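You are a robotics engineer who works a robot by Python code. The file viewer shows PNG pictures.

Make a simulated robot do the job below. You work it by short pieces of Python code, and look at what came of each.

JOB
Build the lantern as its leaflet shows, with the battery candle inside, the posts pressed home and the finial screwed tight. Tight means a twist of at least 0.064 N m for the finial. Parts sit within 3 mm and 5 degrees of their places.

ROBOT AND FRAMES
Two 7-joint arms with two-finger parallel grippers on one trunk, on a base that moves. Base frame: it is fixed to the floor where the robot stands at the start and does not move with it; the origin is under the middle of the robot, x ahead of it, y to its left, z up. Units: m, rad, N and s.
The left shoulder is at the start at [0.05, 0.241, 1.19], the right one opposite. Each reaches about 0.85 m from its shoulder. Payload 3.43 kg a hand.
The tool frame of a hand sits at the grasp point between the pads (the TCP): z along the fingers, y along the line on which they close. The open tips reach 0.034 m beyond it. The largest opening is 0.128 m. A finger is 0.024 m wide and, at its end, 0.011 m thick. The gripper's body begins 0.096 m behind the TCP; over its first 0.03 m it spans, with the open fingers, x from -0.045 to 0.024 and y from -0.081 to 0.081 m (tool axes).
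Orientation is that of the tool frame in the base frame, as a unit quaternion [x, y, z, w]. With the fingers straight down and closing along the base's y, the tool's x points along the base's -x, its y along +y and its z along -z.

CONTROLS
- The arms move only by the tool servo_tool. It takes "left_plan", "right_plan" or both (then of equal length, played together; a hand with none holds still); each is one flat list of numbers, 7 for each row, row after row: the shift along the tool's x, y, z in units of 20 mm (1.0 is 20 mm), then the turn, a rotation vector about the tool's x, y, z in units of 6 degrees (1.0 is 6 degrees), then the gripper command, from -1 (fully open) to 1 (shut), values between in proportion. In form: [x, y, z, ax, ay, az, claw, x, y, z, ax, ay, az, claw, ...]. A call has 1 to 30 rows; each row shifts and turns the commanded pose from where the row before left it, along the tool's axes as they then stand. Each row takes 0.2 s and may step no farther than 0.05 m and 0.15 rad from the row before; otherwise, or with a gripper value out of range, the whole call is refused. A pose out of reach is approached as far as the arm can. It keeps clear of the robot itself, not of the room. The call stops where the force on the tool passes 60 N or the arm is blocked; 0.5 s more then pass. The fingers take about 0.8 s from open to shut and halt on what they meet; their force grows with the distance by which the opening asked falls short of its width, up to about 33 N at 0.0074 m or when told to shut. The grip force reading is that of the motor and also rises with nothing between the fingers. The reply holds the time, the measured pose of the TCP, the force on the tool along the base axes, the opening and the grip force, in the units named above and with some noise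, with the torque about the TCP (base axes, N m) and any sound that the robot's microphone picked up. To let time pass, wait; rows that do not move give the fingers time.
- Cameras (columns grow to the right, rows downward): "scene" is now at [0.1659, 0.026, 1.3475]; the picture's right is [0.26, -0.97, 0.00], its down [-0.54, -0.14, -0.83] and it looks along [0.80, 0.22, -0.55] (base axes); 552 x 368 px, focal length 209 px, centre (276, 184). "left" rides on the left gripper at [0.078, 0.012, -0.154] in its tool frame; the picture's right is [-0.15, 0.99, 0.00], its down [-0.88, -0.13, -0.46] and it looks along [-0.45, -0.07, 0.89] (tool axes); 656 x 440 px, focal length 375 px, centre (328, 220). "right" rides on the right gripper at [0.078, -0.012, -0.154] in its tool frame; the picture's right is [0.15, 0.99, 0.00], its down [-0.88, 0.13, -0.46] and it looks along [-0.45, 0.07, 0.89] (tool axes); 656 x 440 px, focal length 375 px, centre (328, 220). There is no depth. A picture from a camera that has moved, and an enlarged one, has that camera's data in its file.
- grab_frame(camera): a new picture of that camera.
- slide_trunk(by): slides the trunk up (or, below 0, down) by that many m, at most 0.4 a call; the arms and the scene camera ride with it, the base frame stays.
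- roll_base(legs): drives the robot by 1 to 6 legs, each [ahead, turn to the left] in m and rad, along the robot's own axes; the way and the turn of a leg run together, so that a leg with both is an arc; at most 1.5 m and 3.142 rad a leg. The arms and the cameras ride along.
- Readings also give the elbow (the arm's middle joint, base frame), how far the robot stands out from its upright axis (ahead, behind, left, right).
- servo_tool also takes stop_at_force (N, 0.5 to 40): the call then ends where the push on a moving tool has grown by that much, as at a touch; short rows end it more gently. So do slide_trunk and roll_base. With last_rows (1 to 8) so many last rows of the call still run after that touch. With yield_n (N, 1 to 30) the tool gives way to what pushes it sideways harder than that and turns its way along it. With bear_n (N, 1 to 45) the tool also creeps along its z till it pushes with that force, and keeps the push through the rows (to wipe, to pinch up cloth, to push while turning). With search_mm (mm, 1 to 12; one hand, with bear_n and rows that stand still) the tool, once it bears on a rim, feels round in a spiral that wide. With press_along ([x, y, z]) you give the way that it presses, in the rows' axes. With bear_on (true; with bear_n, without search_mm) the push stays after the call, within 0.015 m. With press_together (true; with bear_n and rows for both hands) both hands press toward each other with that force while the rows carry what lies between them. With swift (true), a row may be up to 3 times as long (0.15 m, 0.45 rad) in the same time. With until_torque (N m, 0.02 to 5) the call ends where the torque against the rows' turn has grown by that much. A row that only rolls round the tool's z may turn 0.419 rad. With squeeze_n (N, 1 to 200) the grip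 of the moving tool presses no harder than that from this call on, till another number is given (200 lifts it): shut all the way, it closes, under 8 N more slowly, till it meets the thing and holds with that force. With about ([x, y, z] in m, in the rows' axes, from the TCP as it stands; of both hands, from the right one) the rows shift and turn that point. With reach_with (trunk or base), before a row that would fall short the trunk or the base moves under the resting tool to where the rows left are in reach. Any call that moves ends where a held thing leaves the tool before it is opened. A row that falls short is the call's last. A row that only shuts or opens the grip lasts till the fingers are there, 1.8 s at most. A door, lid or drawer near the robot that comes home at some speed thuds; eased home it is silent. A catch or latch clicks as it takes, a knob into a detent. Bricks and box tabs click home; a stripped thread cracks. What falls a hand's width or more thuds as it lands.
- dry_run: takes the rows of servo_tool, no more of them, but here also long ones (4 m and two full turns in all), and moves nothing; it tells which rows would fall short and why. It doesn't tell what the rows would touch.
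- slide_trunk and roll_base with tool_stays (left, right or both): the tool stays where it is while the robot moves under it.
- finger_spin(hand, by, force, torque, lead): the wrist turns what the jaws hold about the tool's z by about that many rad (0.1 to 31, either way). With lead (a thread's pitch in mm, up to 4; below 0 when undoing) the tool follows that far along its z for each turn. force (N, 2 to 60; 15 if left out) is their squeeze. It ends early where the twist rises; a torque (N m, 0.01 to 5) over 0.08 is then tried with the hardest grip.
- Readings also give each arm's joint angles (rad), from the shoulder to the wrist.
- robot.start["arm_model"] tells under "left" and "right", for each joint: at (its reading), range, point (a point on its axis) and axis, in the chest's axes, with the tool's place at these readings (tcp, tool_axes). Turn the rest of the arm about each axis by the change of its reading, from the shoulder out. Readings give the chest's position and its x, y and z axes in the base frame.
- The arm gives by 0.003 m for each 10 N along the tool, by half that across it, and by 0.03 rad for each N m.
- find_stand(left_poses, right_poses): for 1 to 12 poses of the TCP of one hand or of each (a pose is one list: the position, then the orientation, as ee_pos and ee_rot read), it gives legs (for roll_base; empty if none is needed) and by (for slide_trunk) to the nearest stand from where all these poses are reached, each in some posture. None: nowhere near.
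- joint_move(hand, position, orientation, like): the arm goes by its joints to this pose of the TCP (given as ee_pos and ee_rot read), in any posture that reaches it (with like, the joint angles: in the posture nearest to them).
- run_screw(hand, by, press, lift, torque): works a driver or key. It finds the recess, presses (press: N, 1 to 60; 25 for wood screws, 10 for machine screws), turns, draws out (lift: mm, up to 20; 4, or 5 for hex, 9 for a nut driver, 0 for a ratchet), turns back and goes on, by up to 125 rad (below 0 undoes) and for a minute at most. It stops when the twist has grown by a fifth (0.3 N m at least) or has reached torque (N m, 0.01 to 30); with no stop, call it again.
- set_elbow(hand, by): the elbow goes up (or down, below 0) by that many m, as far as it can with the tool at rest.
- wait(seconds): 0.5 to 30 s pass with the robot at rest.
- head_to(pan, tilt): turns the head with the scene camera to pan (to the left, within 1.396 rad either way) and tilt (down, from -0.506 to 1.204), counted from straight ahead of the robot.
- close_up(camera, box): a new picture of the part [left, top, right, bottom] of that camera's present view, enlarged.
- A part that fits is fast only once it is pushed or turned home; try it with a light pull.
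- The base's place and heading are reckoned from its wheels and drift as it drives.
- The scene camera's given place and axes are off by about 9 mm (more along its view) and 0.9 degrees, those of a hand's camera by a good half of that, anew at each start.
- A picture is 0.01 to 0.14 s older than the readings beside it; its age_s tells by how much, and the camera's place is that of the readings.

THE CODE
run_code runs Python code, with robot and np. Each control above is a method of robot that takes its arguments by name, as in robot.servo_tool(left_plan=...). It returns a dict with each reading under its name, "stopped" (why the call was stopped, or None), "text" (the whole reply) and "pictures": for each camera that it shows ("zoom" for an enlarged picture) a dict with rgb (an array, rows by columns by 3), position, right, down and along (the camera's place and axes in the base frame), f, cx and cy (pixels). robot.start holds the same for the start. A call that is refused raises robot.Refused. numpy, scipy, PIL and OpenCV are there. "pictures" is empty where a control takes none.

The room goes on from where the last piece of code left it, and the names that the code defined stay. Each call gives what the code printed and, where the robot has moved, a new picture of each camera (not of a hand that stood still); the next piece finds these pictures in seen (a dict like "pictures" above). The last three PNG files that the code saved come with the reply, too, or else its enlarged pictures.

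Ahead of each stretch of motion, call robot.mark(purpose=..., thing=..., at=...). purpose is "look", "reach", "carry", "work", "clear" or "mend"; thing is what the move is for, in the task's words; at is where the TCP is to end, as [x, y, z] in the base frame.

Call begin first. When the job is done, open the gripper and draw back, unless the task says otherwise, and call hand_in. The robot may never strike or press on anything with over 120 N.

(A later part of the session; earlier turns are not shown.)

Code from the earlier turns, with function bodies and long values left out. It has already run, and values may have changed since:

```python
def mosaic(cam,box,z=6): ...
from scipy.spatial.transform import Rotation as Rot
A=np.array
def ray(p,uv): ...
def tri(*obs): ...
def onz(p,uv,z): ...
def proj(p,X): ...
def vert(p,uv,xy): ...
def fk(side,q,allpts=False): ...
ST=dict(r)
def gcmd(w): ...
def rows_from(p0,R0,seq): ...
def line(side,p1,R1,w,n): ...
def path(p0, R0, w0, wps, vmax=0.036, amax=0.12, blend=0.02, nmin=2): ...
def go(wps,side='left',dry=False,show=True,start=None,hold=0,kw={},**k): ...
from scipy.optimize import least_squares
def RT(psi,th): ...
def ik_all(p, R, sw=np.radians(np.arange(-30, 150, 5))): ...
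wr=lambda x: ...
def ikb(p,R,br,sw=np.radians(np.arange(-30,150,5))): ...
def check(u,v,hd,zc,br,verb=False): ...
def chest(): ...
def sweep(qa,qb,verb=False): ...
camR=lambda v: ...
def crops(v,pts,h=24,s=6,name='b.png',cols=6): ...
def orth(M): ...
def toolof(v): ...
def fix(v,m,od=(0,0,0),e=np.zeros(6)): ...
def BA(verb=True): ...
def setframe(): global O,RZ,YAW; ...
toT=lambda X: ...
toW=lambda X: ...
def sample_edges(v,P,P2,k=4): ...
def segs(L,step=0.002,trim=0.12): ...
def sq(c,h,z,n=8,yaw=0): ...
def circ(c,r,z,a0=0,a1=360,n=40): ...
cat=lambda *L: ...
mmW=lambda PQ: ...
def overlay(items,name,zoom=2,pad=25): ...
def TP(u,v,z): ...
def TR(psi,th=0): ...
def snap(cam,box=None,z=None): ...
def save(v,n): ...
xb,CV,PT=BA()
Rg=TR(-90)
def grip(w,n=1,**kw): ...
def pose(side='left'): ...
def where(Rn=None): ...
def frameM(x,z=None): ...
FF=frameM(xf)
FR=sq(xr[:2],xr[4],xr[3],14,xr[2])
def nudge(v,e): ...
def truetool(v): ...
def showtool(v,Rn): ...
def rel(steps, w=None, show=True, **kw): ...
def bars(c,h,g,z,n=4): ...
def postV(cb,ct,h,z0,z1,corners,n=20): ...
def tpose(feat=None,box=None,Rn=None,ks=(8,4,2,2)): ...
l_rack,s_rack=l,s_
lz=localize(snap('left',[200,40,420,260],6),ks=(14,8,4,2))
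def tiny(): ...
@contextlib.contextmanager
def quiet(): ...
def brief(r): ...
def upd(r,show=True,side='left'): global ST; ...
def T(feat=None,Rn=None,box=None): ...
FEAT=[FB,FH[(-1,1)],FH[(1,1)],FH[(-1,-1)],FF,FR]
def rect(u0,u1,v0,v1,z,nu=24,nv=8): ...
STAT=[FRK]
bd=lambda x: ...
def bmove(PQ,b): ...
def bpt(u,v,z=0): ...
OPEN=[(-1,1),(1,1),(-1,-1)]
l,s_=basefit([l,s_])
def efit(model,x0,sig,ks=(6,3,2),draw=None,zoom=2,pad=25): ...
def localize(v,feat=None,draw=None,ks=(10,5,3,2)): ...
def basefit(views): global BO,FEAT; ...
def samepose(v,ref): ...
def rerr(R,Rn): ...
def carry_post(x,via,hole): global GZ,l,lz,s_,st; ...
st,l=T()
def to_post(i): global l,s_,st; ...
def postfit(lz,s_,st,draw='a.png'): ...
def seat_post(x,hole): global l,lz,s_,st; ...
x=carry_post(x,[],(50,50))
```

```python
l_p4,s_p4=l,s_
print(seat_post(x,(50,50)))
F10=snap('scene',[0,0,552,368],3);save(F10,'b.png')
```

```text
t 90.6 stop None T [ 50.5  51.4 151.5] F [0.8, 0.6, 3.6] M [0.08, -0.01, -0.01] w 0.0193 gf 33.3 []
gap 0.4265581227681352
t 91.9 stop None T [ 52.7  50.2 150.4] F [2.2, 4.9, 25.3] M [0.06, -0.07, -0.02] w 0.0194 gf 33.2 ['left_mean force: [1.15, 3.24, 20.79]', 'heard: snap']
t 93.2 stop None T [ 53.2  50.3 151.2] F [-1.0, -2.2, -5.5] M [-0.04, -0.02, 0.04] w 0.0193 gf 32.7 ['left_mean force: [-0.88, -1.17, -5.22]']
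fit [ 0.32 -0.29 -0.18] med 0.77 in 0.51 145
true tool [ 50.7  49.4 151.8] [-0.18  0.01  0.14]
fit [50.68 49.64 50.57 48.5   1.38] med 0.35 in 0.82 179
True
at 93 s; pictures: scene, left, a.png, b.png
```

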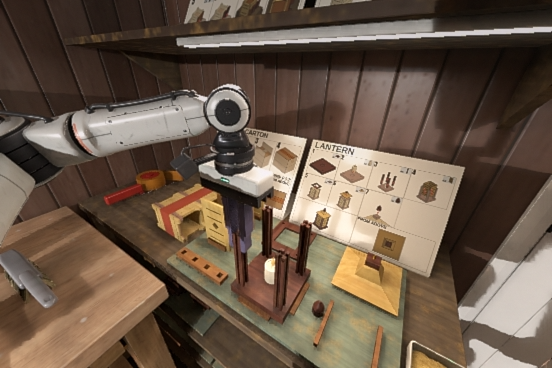

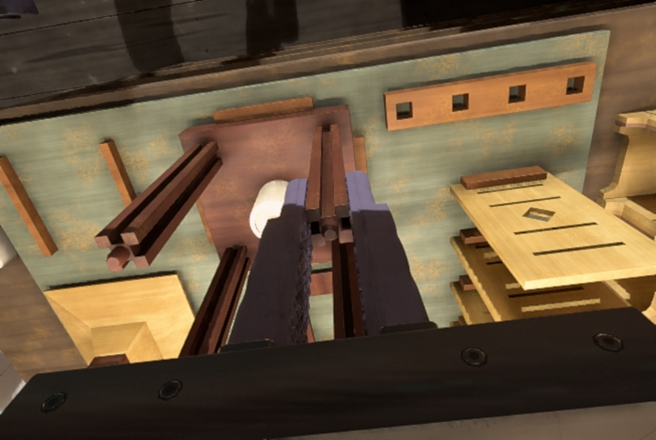

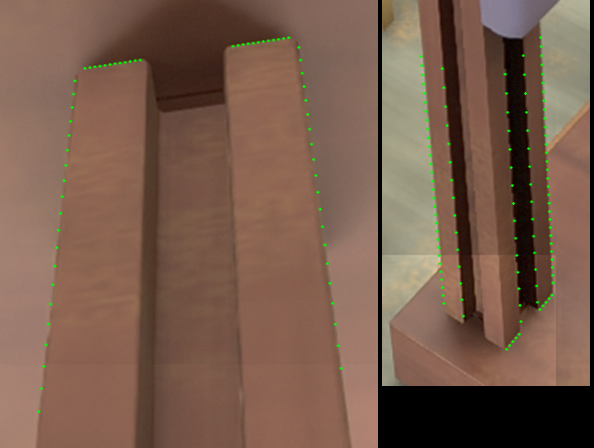

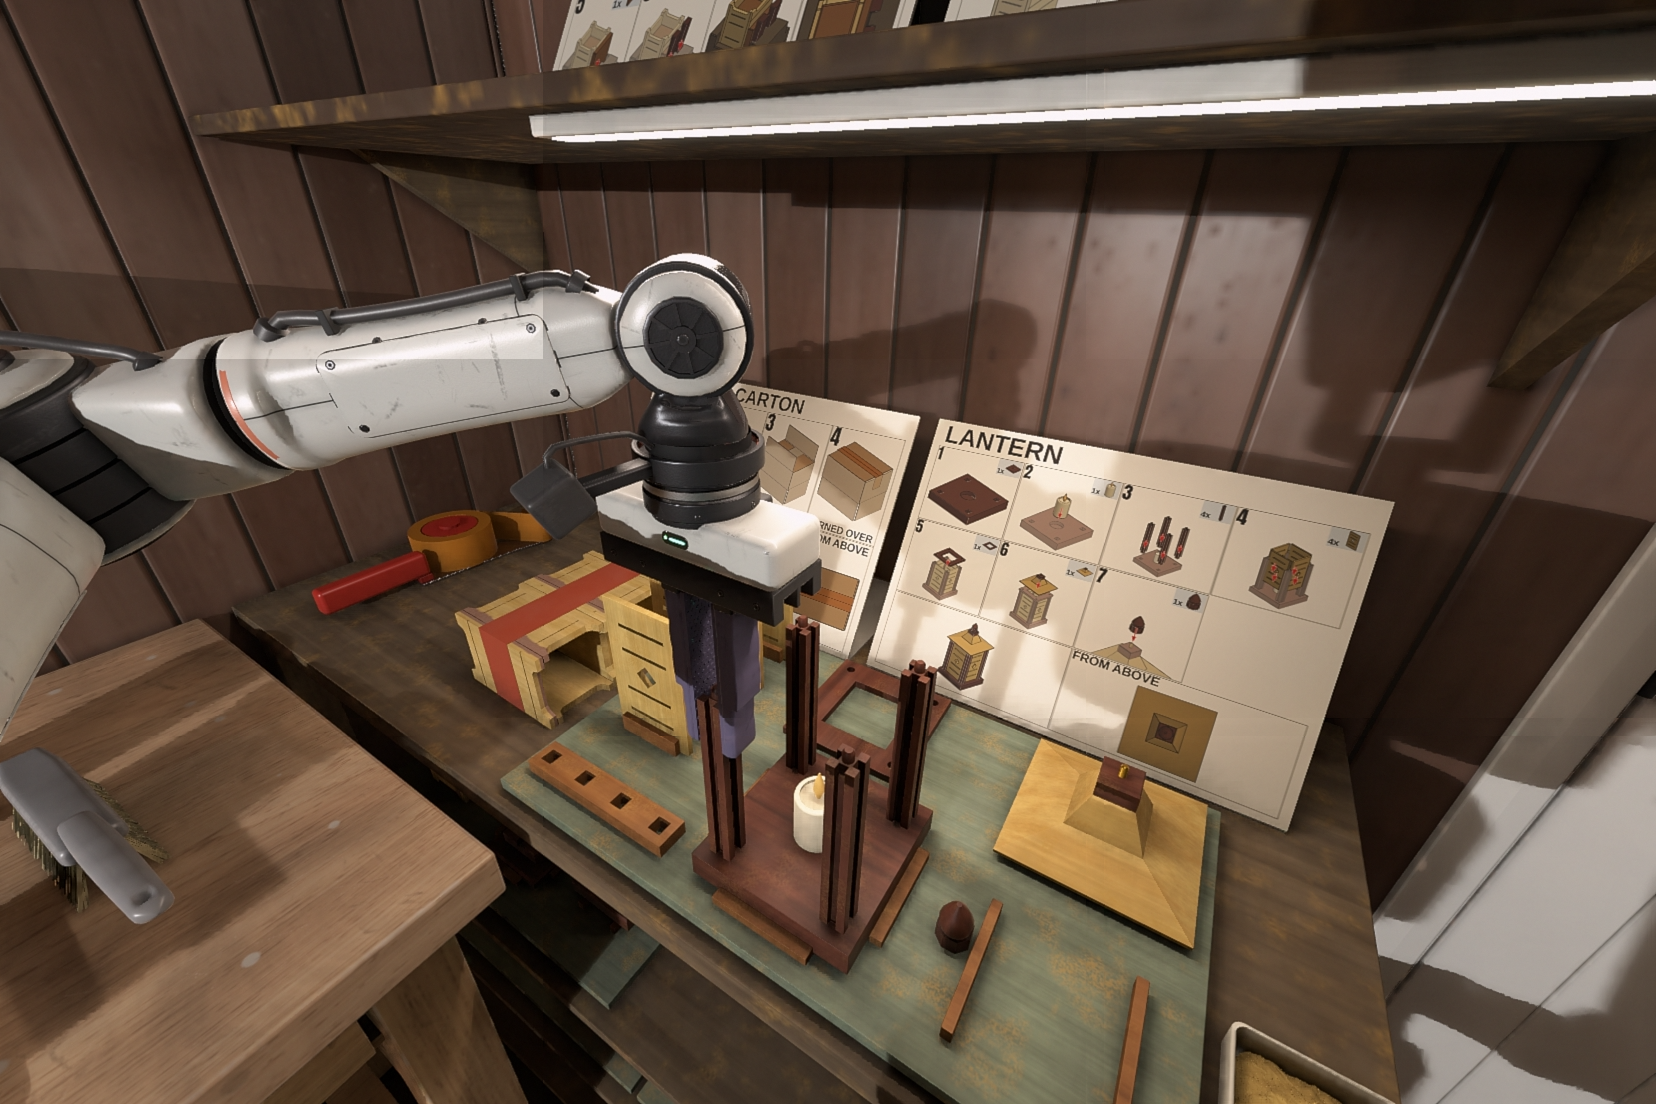

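```python
def linefit(obs,x0):
    def f(x):
        out=[]
        for k,uv in obs:
            a,b=proj(CV[k],A([TP(-100,x[0]-100*x[2]/1000,x[1]),TP(600,x[0]+600*x[2]/1000,x[1])]));d=(b-a)/np.linalg.norm(b-a);e=A(uv)+.5-a;out.append(d[0]*e[1]-d[1]*e[0])
        return out+[x[2]/5]
    s=least_squares(f,x0);print(s.x,np.round(s.fun,1))
linefit([('full',(905,98)),('full',(852,0)),('F4',(329,239)),('F4',(1656,197)),('F5',(928,186)),('F5',(0,115)),('F6',(199,138))],[-45,496,0])
linefit([('full',(906,92)),('full',(876,0)),('F4',(649,248)),('F4',(1583,237)),('F5',(728,217)),('F6',(535,141))],[-70,480,0])
def panelM(c,yaw,hw,ht,z0,z1,lean=0):
    Z=Rot.from_euler('z',yaw,degrees=True);P=lambda a,b,z:A([c[0],c[1],0])+Z.apply([a*hw,b*ht+(lean if z==z0 else 0),z])
    return dict(top=cat(segs([(P(-1,s,z1),P(1,s,z1)) for s in(-1,1)],20),segs([(P(s,-1,z1),P(s,1,z1)) for s in(-1,1)],4)),**{'v%d%d'%(a,b):segs([(P(a,b,z0),P(a,b,z1))],20) for a in(-1,1) for b in(-1,1)})
PAN=[]
for i,v0 in enumerate((-20,-76,-132,-188)):
    def M(x):
        m=panelM(x[:2],x[2],x[3],x[4],-22.3,x[5],x[6]);return [(w,mmW(cat(m['top'],m['v-11'],m['v-1-1'],m['v11']))) for w in ([s_rack,CV['S4'],CV['S0']]+([l_p4] if i==0 else []))]
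    PAN.append(efit(M,[200,v0,0,44.3,2.5,127.3,0],[1,1,1,1,1,1,1],ks=(3,2,2),draw='a.png' if i==0 else None))
```

```text
[-46.2188 494.6574   1.0117] [-1.3  0.2  1.5 -4.  -0.2  2.4  0.9  0.2]
[-66.0409 479.6159   6.6257] [ 0.2 -0.1  2.1  0.2 -1.6  0.4  1.3]
fit [199.72 -19.95  -0.01  44.4    3.05 128.38   0.38] med 0.31 in 0.79 390
fit [199.81 -76.     0.13  44.4    3.08 128.53   0.56] med 0.28 in 0.75 289
fit [ 199.93 -131.94   -0.19   44.39    3.2   128.2    -0.09] med 0.37 in 0.75 296
fit [ 199.81 -187.98   -0.13   44.54    3.09  128.23    0.1 ] med 0.4 in 0.76 312
at 93 s; pictures: a.png
```

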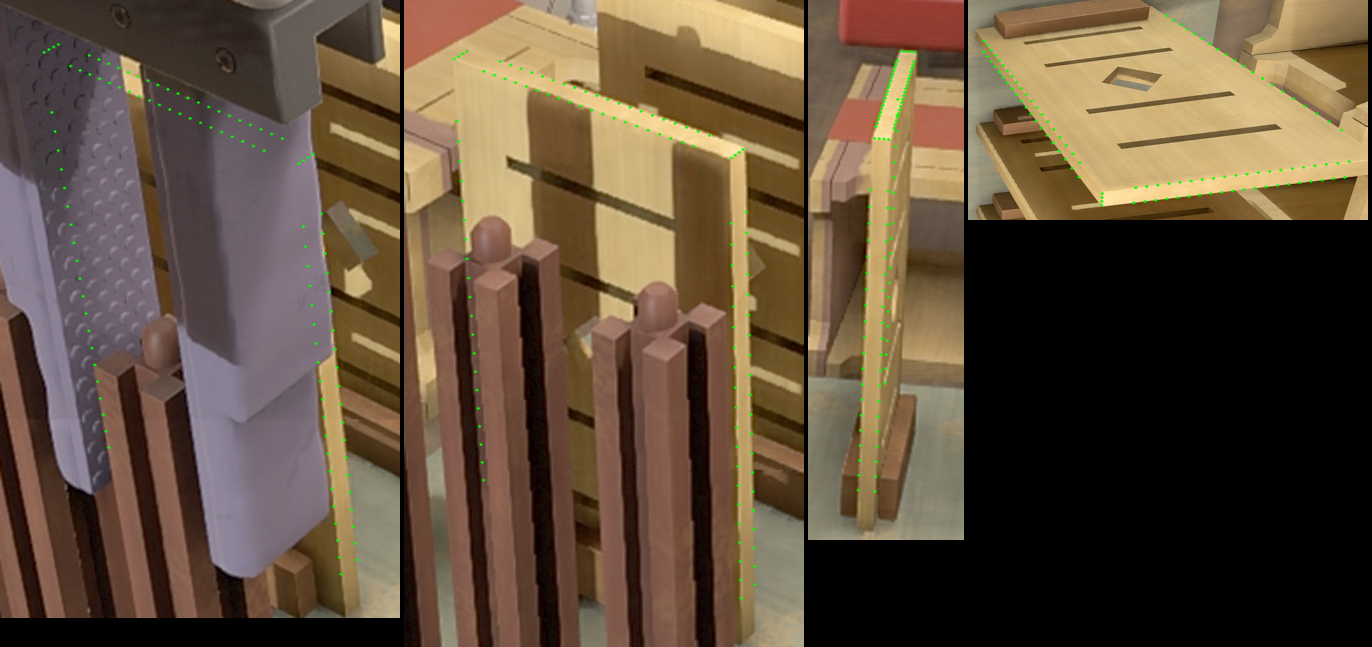

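```python
def W(u,v,z,psi,th,w=None): return (TP(u,v,z),TR(psi,th)) if w is None else (TP(u,v,z),TR(psi,th),w)
def shelf_gap(wps,start=None,**k):
    p0,R0=start or pose();seq=path(p0,R0,0,[(w[0],w[1],0) for w in wps],**k);g=[]
    for p,R,_ in seq:
        for off,rv,rz in [((0,0,-.236),53,46),((.085,.012,-.165),30,30),((0,.07,-.13),35,35),((0,-.07,-.13),35,35)]:
            q=toT(p+R.apply(off))*1000
            g.append(min(max(q[1]-rv+46,495-q[2]-rz),max(q[1]-rv+66,476-q[2]-rz)))
    return round(min(g))
def dry(wps,start=None):
    p0,R0=start or pose();seq=[(w[0],w[1],0.01) for w in wps]
    print('shelf gap',shelf_gap(wps,start),robot.dry_run(left_plan=rows_from(p0,R0,seq))['text'])
dry([W(50,50,205,-90,0),W(196,-20,190,0,12),W(196,-20,126,0,12),W(196,-20,175,0,12),W(170,35,225,-25,12),W(130,30,318,-70,12),W(50,4,318,-90,12),W(50,4,148,-90,12),W(50,4,205,-90,12),W(196,-76,190,0,12),W(196,-76,126,0,12),W(196,-76,170,0,12),W(170,35,225,-25,12),W(130,30,318,-70,12),W(-50,4,318,-90,12),W(-50,4,148,-90,12)])
dry([W(50,50,205,-90,0),W(200,-132,175,0,0),W(200,-132,126,0,0),W(200,-132,165,0,0),W(170,50,200,0,0),W(130,50,318,0,0),W(0,50,318,0,0),W(0,50,148,0,0)])
dry([W(50,50,205,-90,0),W(0,50,205,0,0),W(120,-80,225,0,45),W(194,-188,175,0,62),W(194,-188,130,0,62),W(194,-188,180,0,62),W(170,-150,260,-30,62),W(120,-100,320,-90,62),W(0,-50,320,-180,62),W(0,-50,152,-180,62)])
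```

```text
shelf gap 3 every row is in reach
shelf gap 1 every row is in reach
shelf gap -2 every row is in reach
at 93 s; pictures: scene
```

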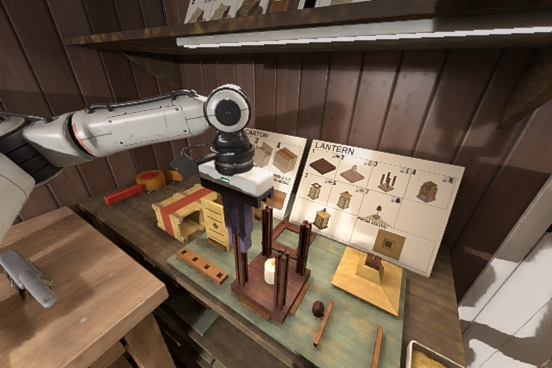

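```python
wc=st[0]+st[1].apply([0,0,-.236]);print(proj(F10,wc),proj(F10,wc+[0,0,.04]))
for uv in [(690,254),(753,325),(583,271)]:
    o,d=ray(F10,uv);print(np.linalg.norm(np.cross(wc-o,d)))
robot.mark(purpose='clear',thing='post',at=TP(50,50,205).tolist())
rel([(0,0,-2.5),(0,0,-1.3),(0,0,0)],w=[0,0,0.032]);st,l=T()
Rp=TR(0,12)
wps=[W(52,52,203,-90,0,0.032),W(120,35,203,-50,5,0.03),W(196,-20,178,0,12,0.026),W(196,-20,126,0,12,0.024)]
print(shelf_gap(wps,st,blend=0.018))
robot.mark(purpose='reach',thing='panel',at=TP(196,-20,126).tolist())
go(wps,start=st,blend=0.018,vmax=0.03);where(Rp)
l,s_=basefit([snap('left'),snap('scene',[160,160,380,345])]);st=truetool(l);showtool(l,Rp)
save(l,'a.png');save(s_,'b.png')
```

```text
[687.1144 322.4505] [679.7129 229.6275]
0.030231670930598135
0.03169486182278465
0.04959598794078906
t 94.5 stop None T [ 51.9  50.7 148.8] F [-0.4, 1.0, 0.1] M [0.02, -0.04, 0.0] w 0.0322 gf 0.2 []
true tool [ 51.1  49.5 149.8] [-0.06 -0.04 -0.23]
16
t 98.9 stop None T [195.7 -18.  124. ] F [-0.2, 1.0, 0.5] M [-0.02, 0.0, -0.01] w 0.0234 gf 0.0 []
cam [195.9 -18.5 124.3] [ 0.48 -0.02 -0.13]  ee [195.7 -18.  124. ] [ 0.37 -0.11 -0.12]  fk [195.4 -18.6 124. ] [ 0.49 -0.06 -0.11] chest z 1.1883
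fit [ 0.22  0.26 -0.41] med 0.21 in 0.72 90
true tool [193.8 -20.7 124. ] [ 0.46  0.01 -0.13]
at 99 s; pictures: scene, left, a.png, b.png
```

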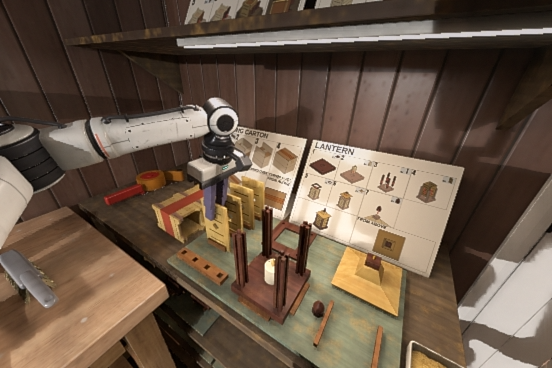

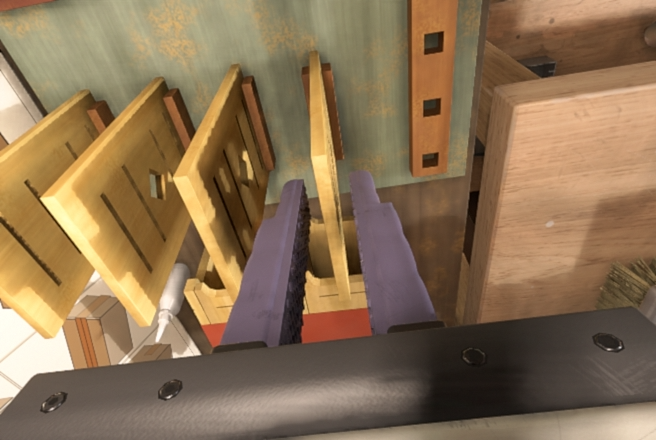

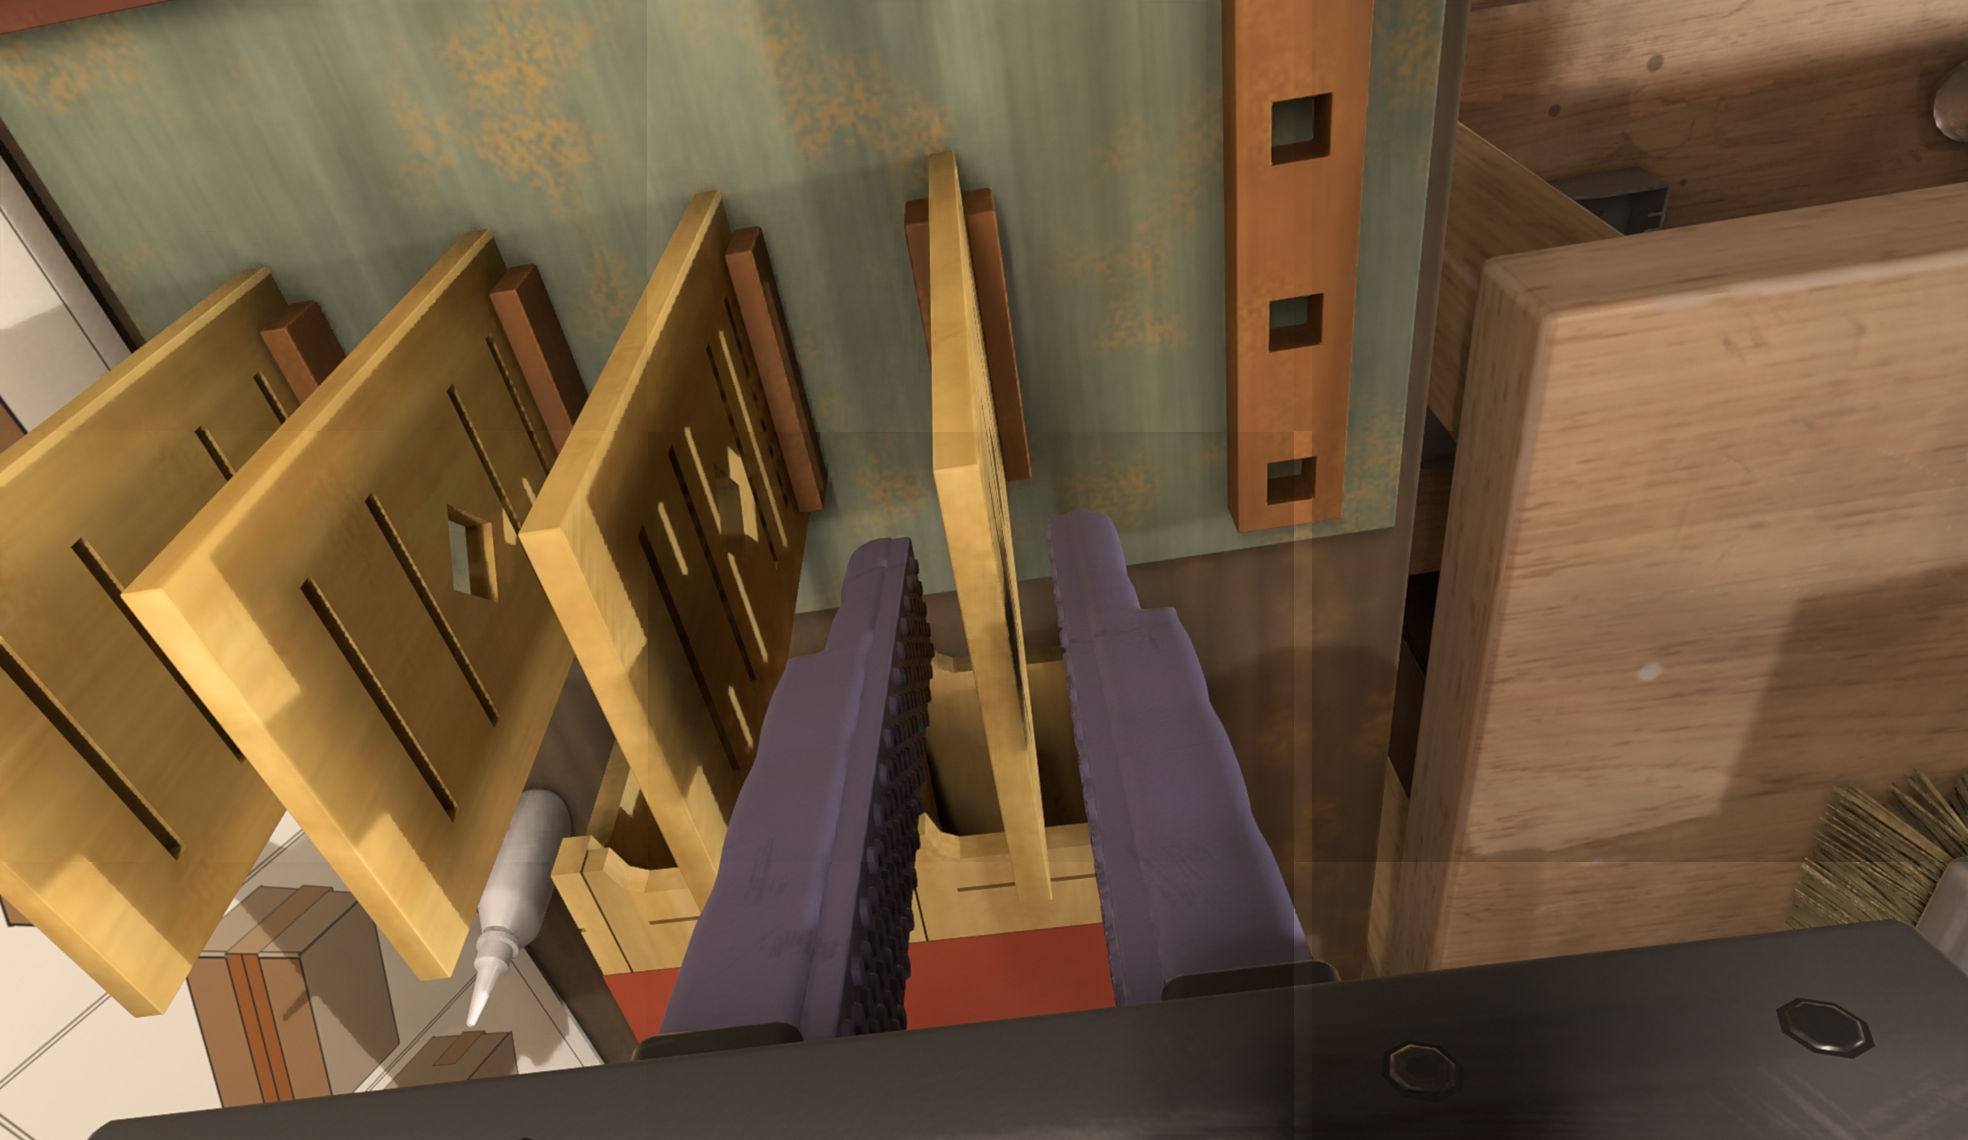

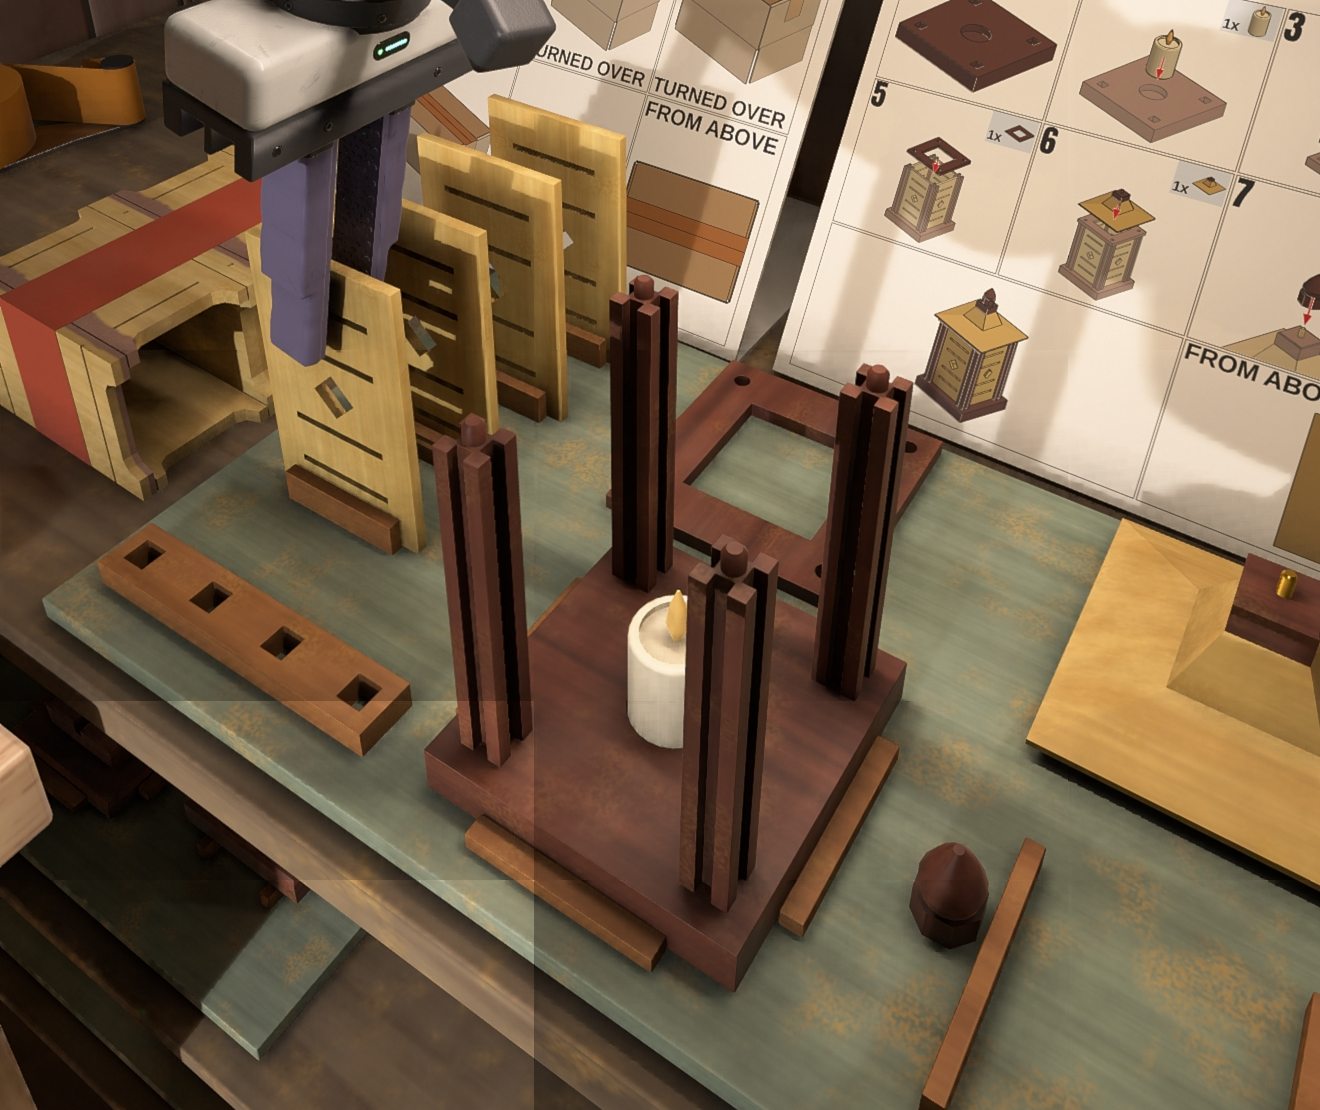

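```python
x=efit(lambda x:[(w,mmW(cat(*[sq((x[0]+x[4]*i,x[1]),x[2],x[3],6) for i in range(4)]))) for w in (s_,l_p4)],[115.2,60,6.5,-7.3,45],[1,1,1,.3,.2],ks=(4,2,2))
STAT.append(cat(*[sq((x[0]+x[4]*i,x[1]),x[2],x[3],6) for i in range(4)]))
def rackpanel(i):
    x=PAN[i];m=panelM(x[:2],x[2],44.45,3,-22.3,128.0,0);return cat(m['top'],m['v-11'],m['v-1-1'])
LOOSE=[FF,FR]+[rackpanel(i) for i in (1,2,3)]
l,s_=basefit([fix(l['raw'],xb[6:12]),fix(s_['raw'],xb[:6])]);st=truetool(l);showtool(l,Rp)
s_posts=s_
TOP={}
for a in(-1,1):
    for b in(-1,1):
        c=bpt(a*50,b*50)
        TOP[a,b]=efit(lambda x:[(w,mmW(bars(x[:2],10,3.4,x[2],6))) for w in [s_]+([l_p4] if (a,b)==(-1,1) else [])],[c[0],c[1],150],[1,1,.02 if (a,b)!=(-1,1) else 1],ks=(4,2,2),draw='b.png' if (a,b)==(-1,1) else None,zoom=5);print('  nominal',c)
def M(x):
    m=panelM(x[:2],x[2],x[3],x[4],-22.3,x[5],x[6]);return [(l,mmW(cat(m['top'],m['v-11'],m['v-1-1']))),(s_,mmW(cat(m['top'],m['v-11'],m['v-1-1'],m['v11'])))]
x=efit(M,[200,-20,0,44.4,3,128,0],[1,1,1,1,1,1,1],ks=(6,3,2),draw='a.png')
```

```text
fit [115.25  59.93   6.59  -7.91  45.08] med 0.21 in 0.99 192
fit [ 0.25  0.24 -0.41] med 0.22 in 0.71 90
true tool [193.6 -21.  124.1] [ 0.41  0.01 -0.13]
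fit [-50.35 -50.   150.  ] med 0.39 in 0.78 96
  nominal [-50.1099 -49.4031   0.    ]
fit [-49.71  50.5  150.35] med 0.65 in 0.61 180
  nominal [-49.3941  50.5943   0.    ]
fit [ 50.05 -50.73 150.  ] med 0.31 in 0.77 96
  nominal [ 49.8875 -50.119    0.    ]
fit [ 50.72  49.44 150.  ] med 0.2 in 0.89 96
  nominal [50.6034 49.8785  0.    ]
fit [199.55 -19.73  -0.11  44.22   3.4  128.34   0.04] med 0.41 in 0.64 171
at 99 s; pictures: b.png, a.png
```

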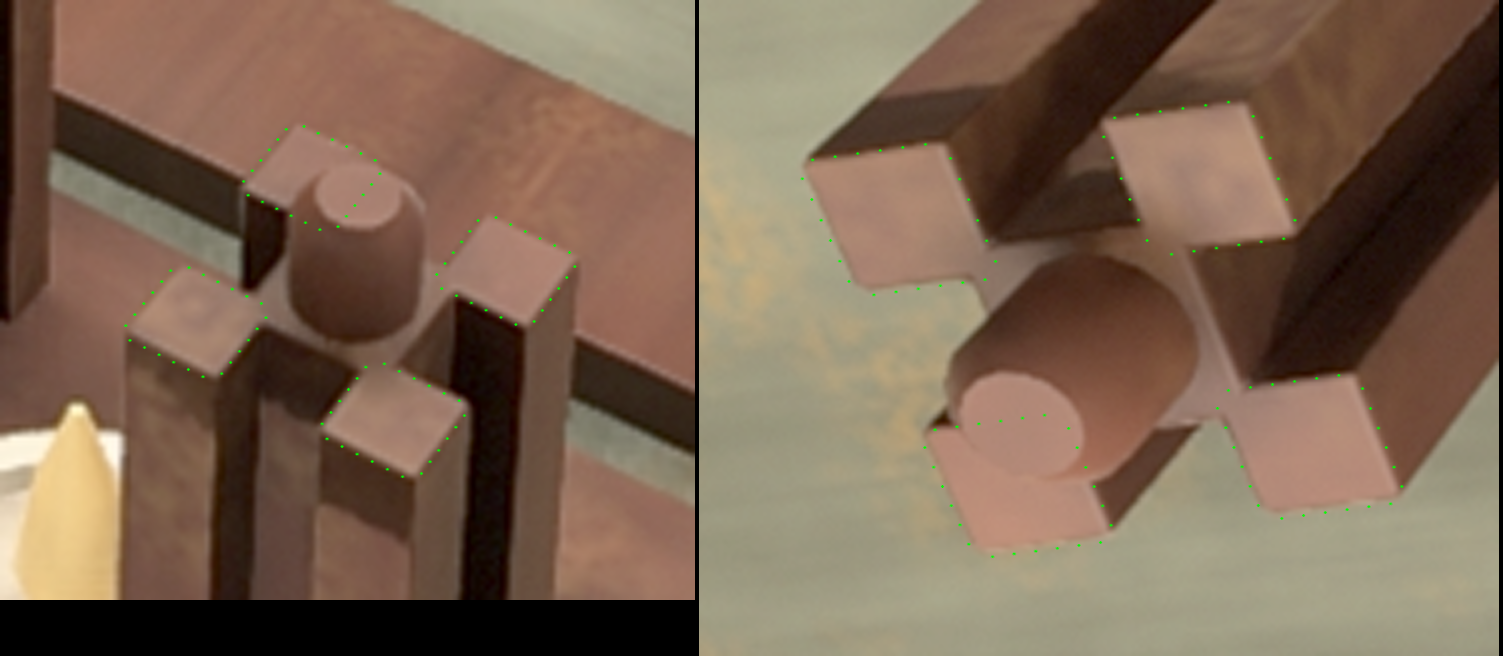

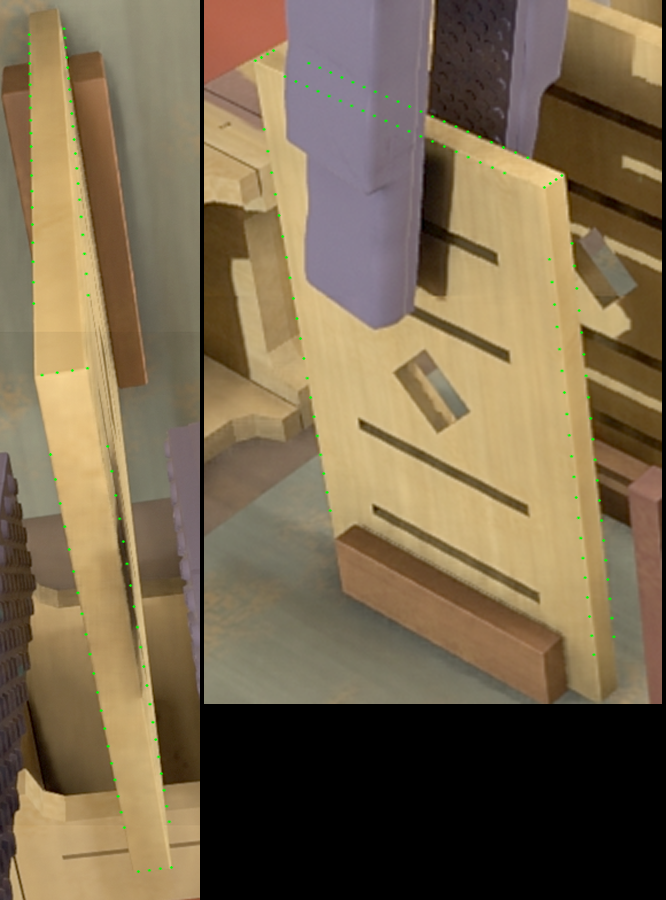

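```python
def box_edges(cam,c,R,h,n=(16,4,20),minang=0.12):
    # edges of a box (centre c, half sizes h; local coordinates) that the camera sees well
    cl=R.inv().apply(toT(cam['position'])*1000-c);out=[]
    for ax in range(3):
        i,j=[k for k in range(3) if k!=ax]
        for a in(-1,1):
            for b in(-1,1):
                m=np.zeros(3);m[i]=a*h[i];m[j]=b*h[j];d=cl-m;d/=np.linalg.norm(d);f1,f2=a*d[i],b*d[j]
                if f1*f2<0 or min(f1,f2)>minang:
                    e=np.zeros(3);e[ax]=h[ax];out.append(segs([(m-e,m+e)],n[ax],0.2 if h[ax]<8 else 0.03))
    return cat(*out)
HP=A([44.4,3.0,75.0])
def rigidfit(views,E,c0,R0,sig,draw=None,ks=(8,4,2),zoom=2):
    tf=lambda x:(c0+x[:3],Rot.from_rotvec(np.radians(x[3:]))*R0)
    def M(x):
        c,R=tf(x);return [(v,mmW((R.apply(e[0])+c,R.apply(e[1])+c))) for v,e in zip(views,E)]
    return tf(efit(M,np.zeros(6),sig,ks=ks,draw=draw,zoom=zoom))
def panelfit(views,c0,R0,draw='a.png',sig=(1,1,.3,.4,.4,.4),ks=(8,4,2)):
    E=[]
    for v in views:
        e=box_edges(v,c0+R0.apply([0,0,75]),R0,HP,n=(20,6,24));E.append((e[0]+[0,0,75],e[1]+[0,0,75]))
    return rigidfit(views,E,c0,R0,sig,draw,ks)
def tT(st): return toT(st[0])*1000,RZ.inv()*st[1]
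def attach(st,c,R):
    p,Rt=tT(st);return Rt.inv().apply(c-p),Rt.inv()*R
def held(st,G):
    p,Rt=tT(st);return p+Rt.apply(G[0]),Rt*G[1]
def toolfor(G,c,R):
    Rt=R*G[1].inv();return toW((A(c)-Rt.apply(G[0]))/1000),RZ*Rt
Zr=lambda a:Rot.from_euler('z',a,degrees=True)
def slot(k1,k2):
    a,b=TOP[k1][:2],TOP[k2][:2];return (a+b)/2,np.degrees(np.arctan2(*(b-a)[::-1]))
def grip_panel(i,Rn):
    global st,l,G
    p=toT(st[0])*1000;dv=PAN[i][1]-p[1]
    rel([(0,dv,0,*rerr(st[1],Rn)),(0,0,0)],w=[0.016,0]);assert 0.002<ST['left_gripper_width']<0.008
    st,l=T(Rn=Rn);G=attach(st,A([PAN[i][0],PAN[i][1],-22.1]),Zr(0))
    print('grasp',G[0])
robot.mark(purpose='reach',thing='panel',at=TP(194,-20,124).tolist())
grip_panel(0,Rp)
m,ya=slot((1,1),(1,-1));print(m,ya)
hov=toolfor(G,[*m,154],Zr(ya));hi=toolfor(G,[*m,176],Zr(ya));p=toT(st[0])*1000
wps=[(TP(p[0],p[1],165),st[1]),W(175,40,205,-25,12),W(130,35,322,-70,12),hi,hov]
g=shelf_gap(wps,st,blend=0.014);print('gap',g);assert g>8
robot.mark(purpose='carry',thing='panel',at=hov[0].tolist())
go(wps,start=st,blend=0.014,vmax=0.028);where(TR(-90,12))
lr=snap('left');sr=snap('scene',[160,110,380,345]);save(lr,'a.png');save(sr,'b.png')
```

```text
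t 99.8 stop None T [195.3 -17.6 125.5] F [0.5, -0.2, -0.3] M [0.01, -0.02, -0.02] w 0.0053 gf 32.2 []
true tool [193.2 -19.6 124.2] [-0.3   0.19  0.37]
grasp [ 23.5457   0.4061 144.4901]
[50.3806 -0.6466] -90.38312287745153
gap 24
t 103.9 stop None T [ 53.4   7.9 300.9] F [-0.5, 0.5, 0.0] M [0.0, -0.05, -0.02] w 0.0053 gf 32.8 []
cam [ 51.8   9.2 300.1] [ 0.07  0.19 -0.18]  ee [ 53.4   7.9 300.9] [-0.1   0.21 -0.23]  fk [ 53.2   7.7 301.7] [-0.13  0.19 -0.15] chest z 1.1889
at 104 s; pictures: scene, left, a.png, b.png
```

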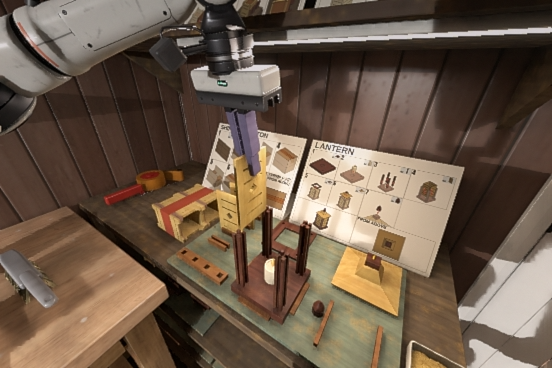

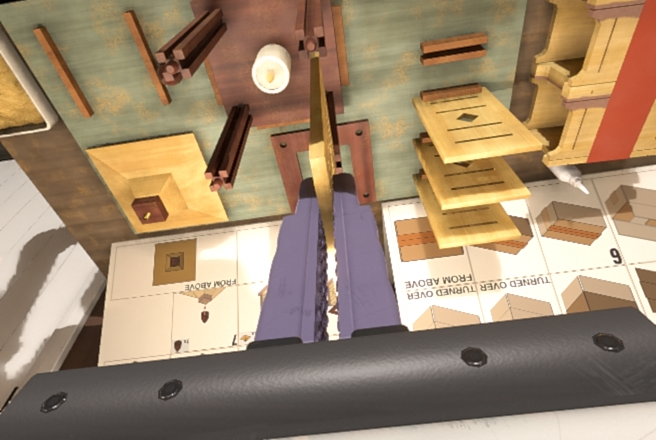

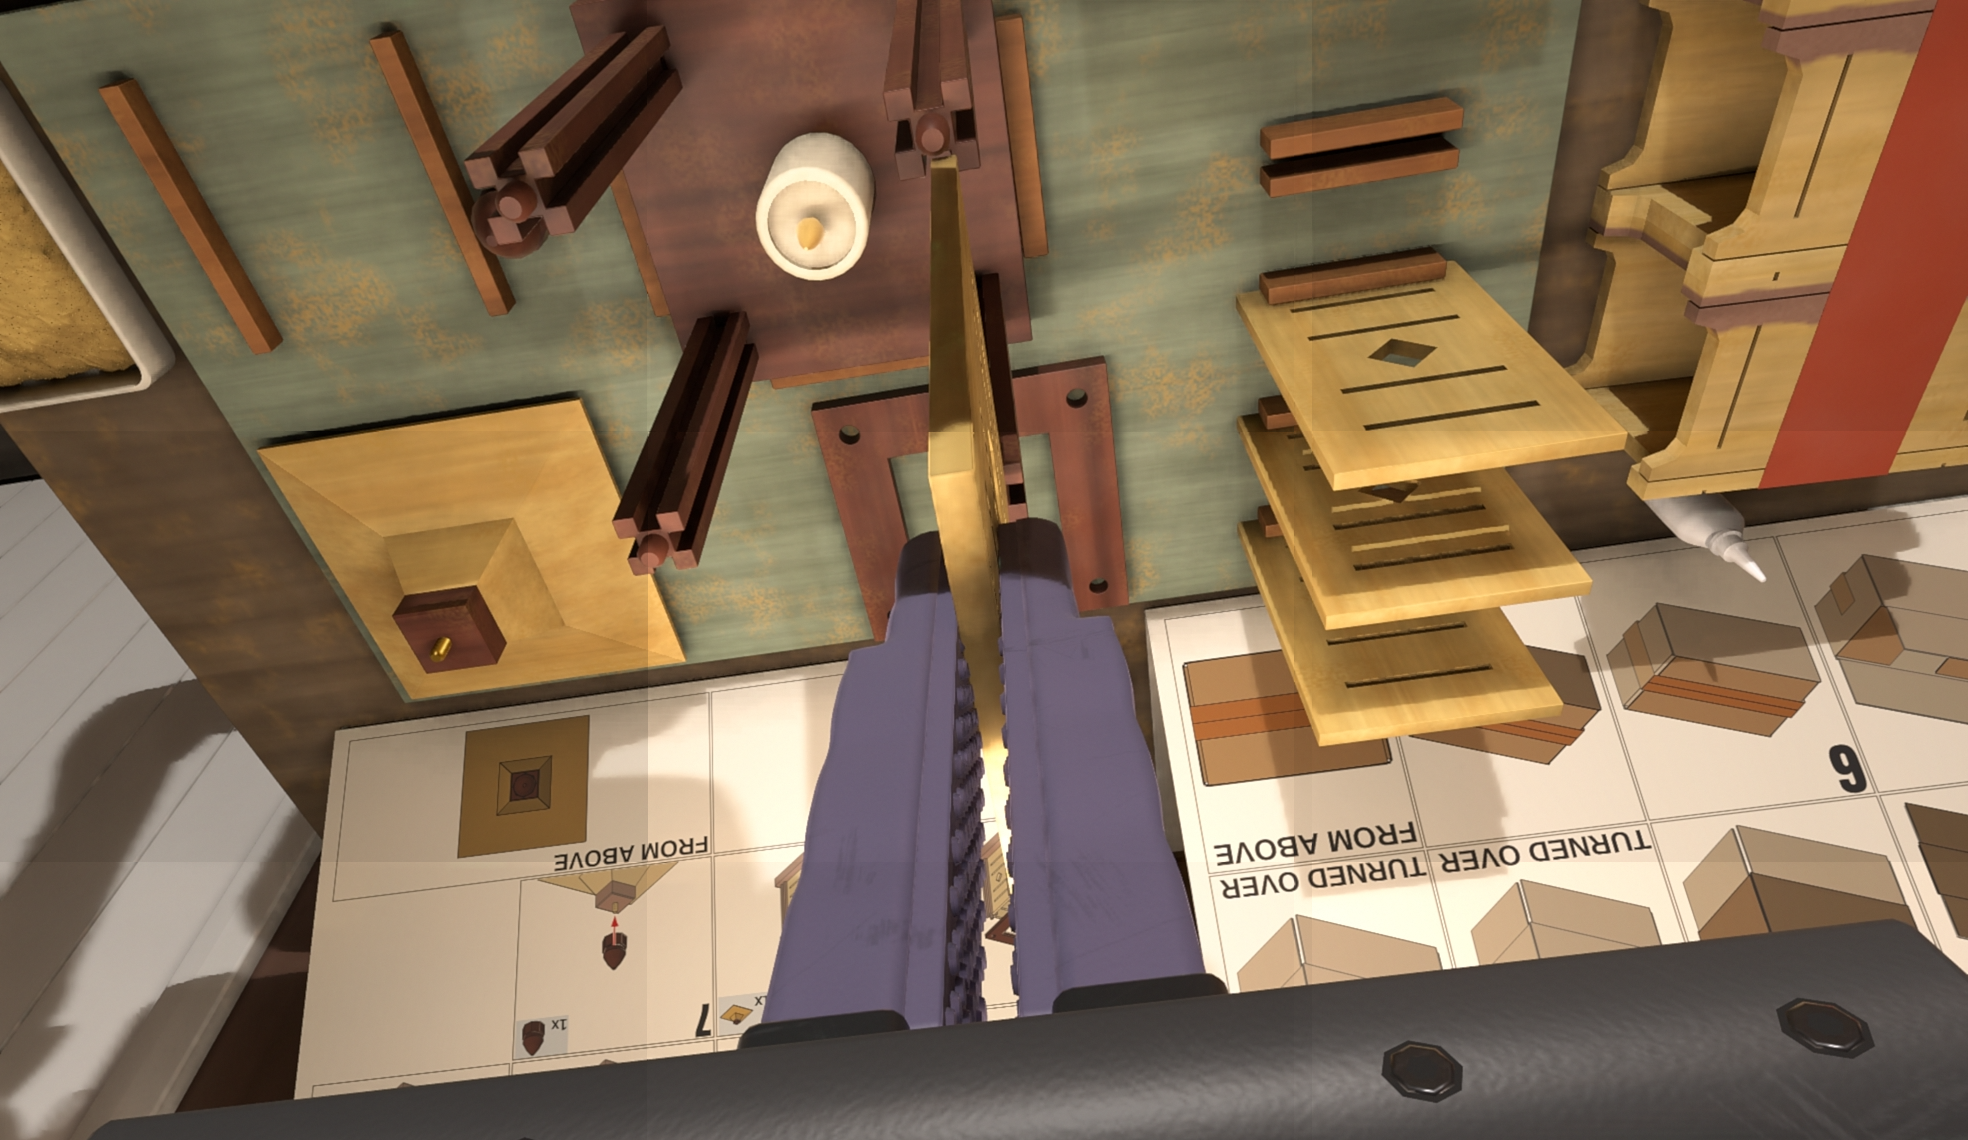

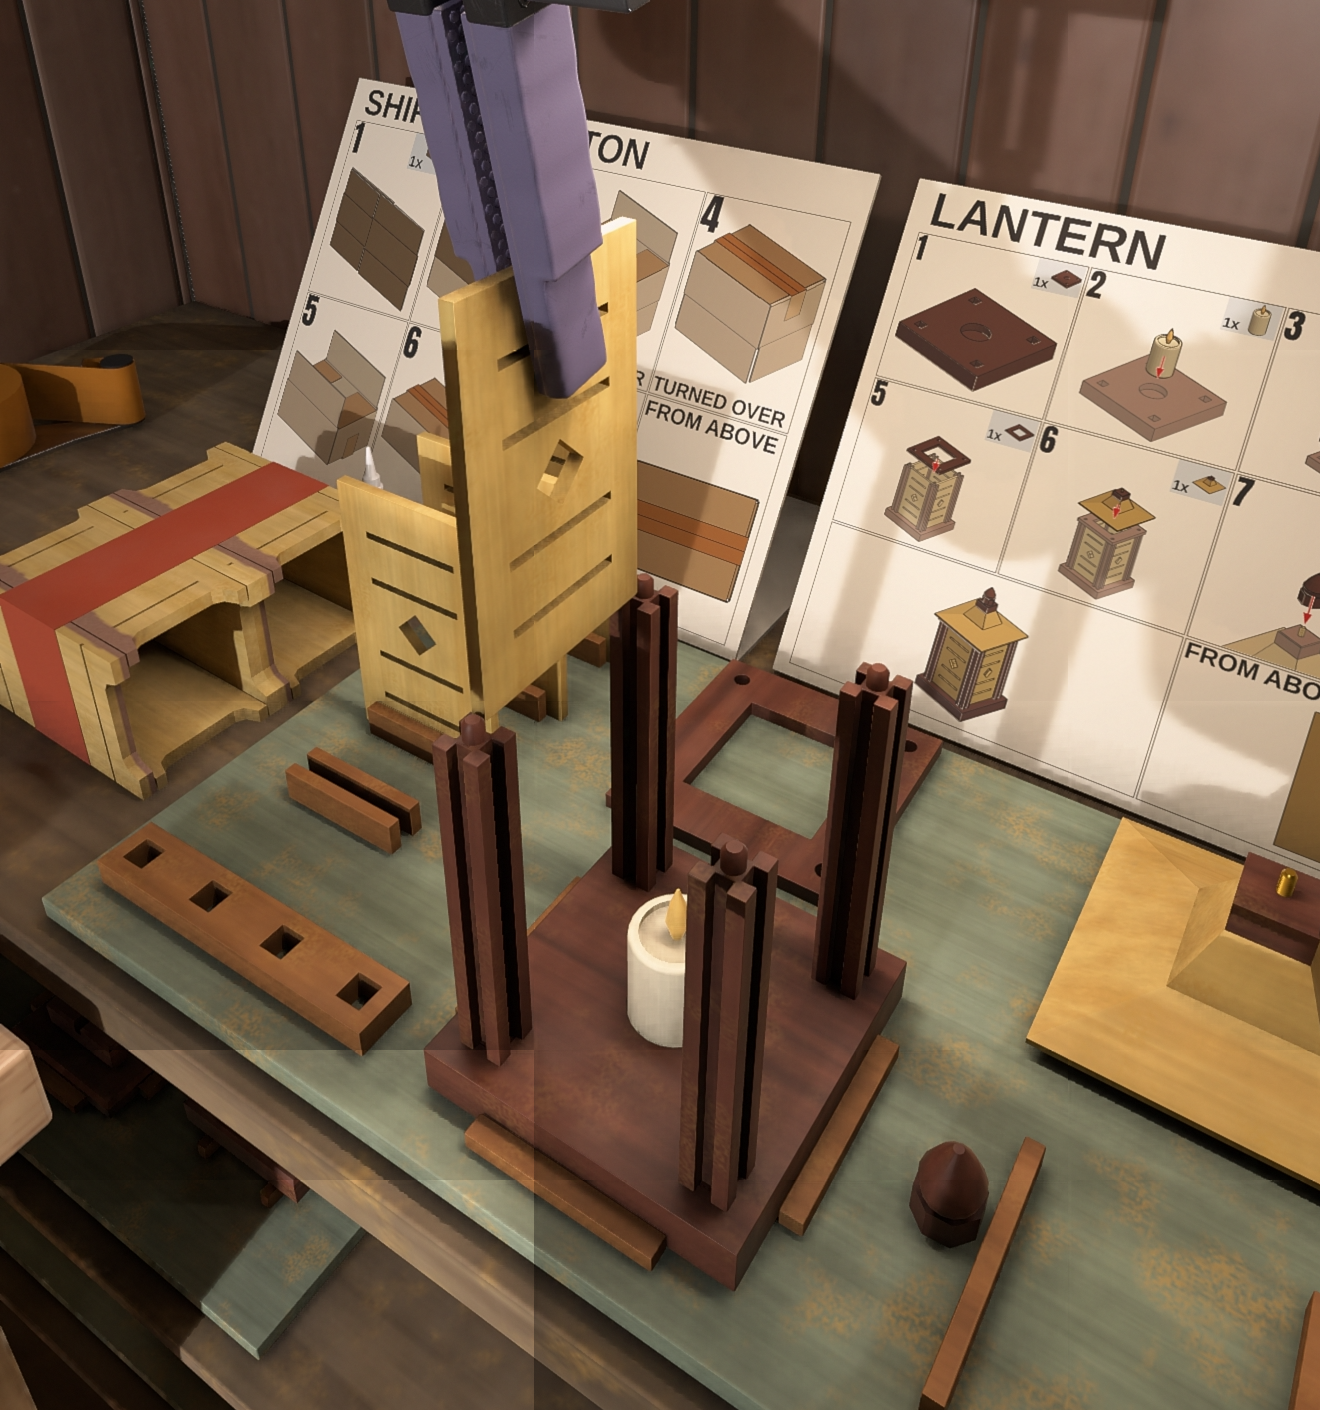

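```python
def tops(): return [bars(TOP[k][:2],10,3.4,150,6) for k in TOP]
def measure_panel(k1,k2,lr=None,sr=None,useleft=True,Rn=None,draw='a.png'):
    global l,s_,st
    lr=lr or snap('left');sr=sr or snap('scene',[160,110,380,345])
    F=FEAT+tops()*2
    s_=localize(sr,F)
    if useleft: l=localize(lr,F,ks=(14,8,4,2,2));st=truetool(l)
    else: l=lr;st=pose()
    c0,R0=held(st,G);print('predicted',np.round(c0,1),np.round(R0.as_euler('zyx',degrees=True),2))
    c,R=panelfit([l,s_] if useleft else [s_],c0,R0,draw=draw,ks=(10,5,2))
    m,ya=slot(k1,k2);d=m-c[:2];rot=np.degrees((Zr(ya)*R.inv()).as_rotvec())
    print('panel',np.round(c,2),'to do',np.round(d,2),'rot',np.round(rot,2));return c,R,m,ya
c,R,m,ya=measure_panel((1,1),(1,-1),lr,sr)
lz=samepose(snap('left',[270,10,360,80],6),l)
e=box_edges(lz,c+R.apply([0,0,75]),R,HP,n=(20,6,24));pe=(R.apply(e[0]+[0,0,75])+c)
pe=pe[(pe[:,2]<190)&(pe[:,1]>20)]
overlay([(lz,mmW(cat((pe,pe),bars(TOP[1,1],10,3.4,150,6)))),(s_,mmW(cat(bars(TOP[1,1],10,3.4,150,6),bars(TOP[1,-1],10,3.4,150,6))))],'b.png',4)
```

```text
fit [-0.2  -0.37 -0.41 -0.05  0.04 -0.02] med 0.38 in 0.72 1421
fit [ 1.13 -1.13  0.38 -0.01  0.06  0.03] med 0.46 in 0.71 1268
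predicted [ 52.4   1.1 154.2] [-90.52  -0.04  -0.12]
fit [-0.22 -1.02 -0.14 -0.09  0.14  0.08] med 0.32 in 0.79 212
panel [ 52.21   0.12 154.09] to do [-1.83 -0.77] rot [ 0.21 -0.09  0.06]
at 104 s; pictures: a.png, b.png
```

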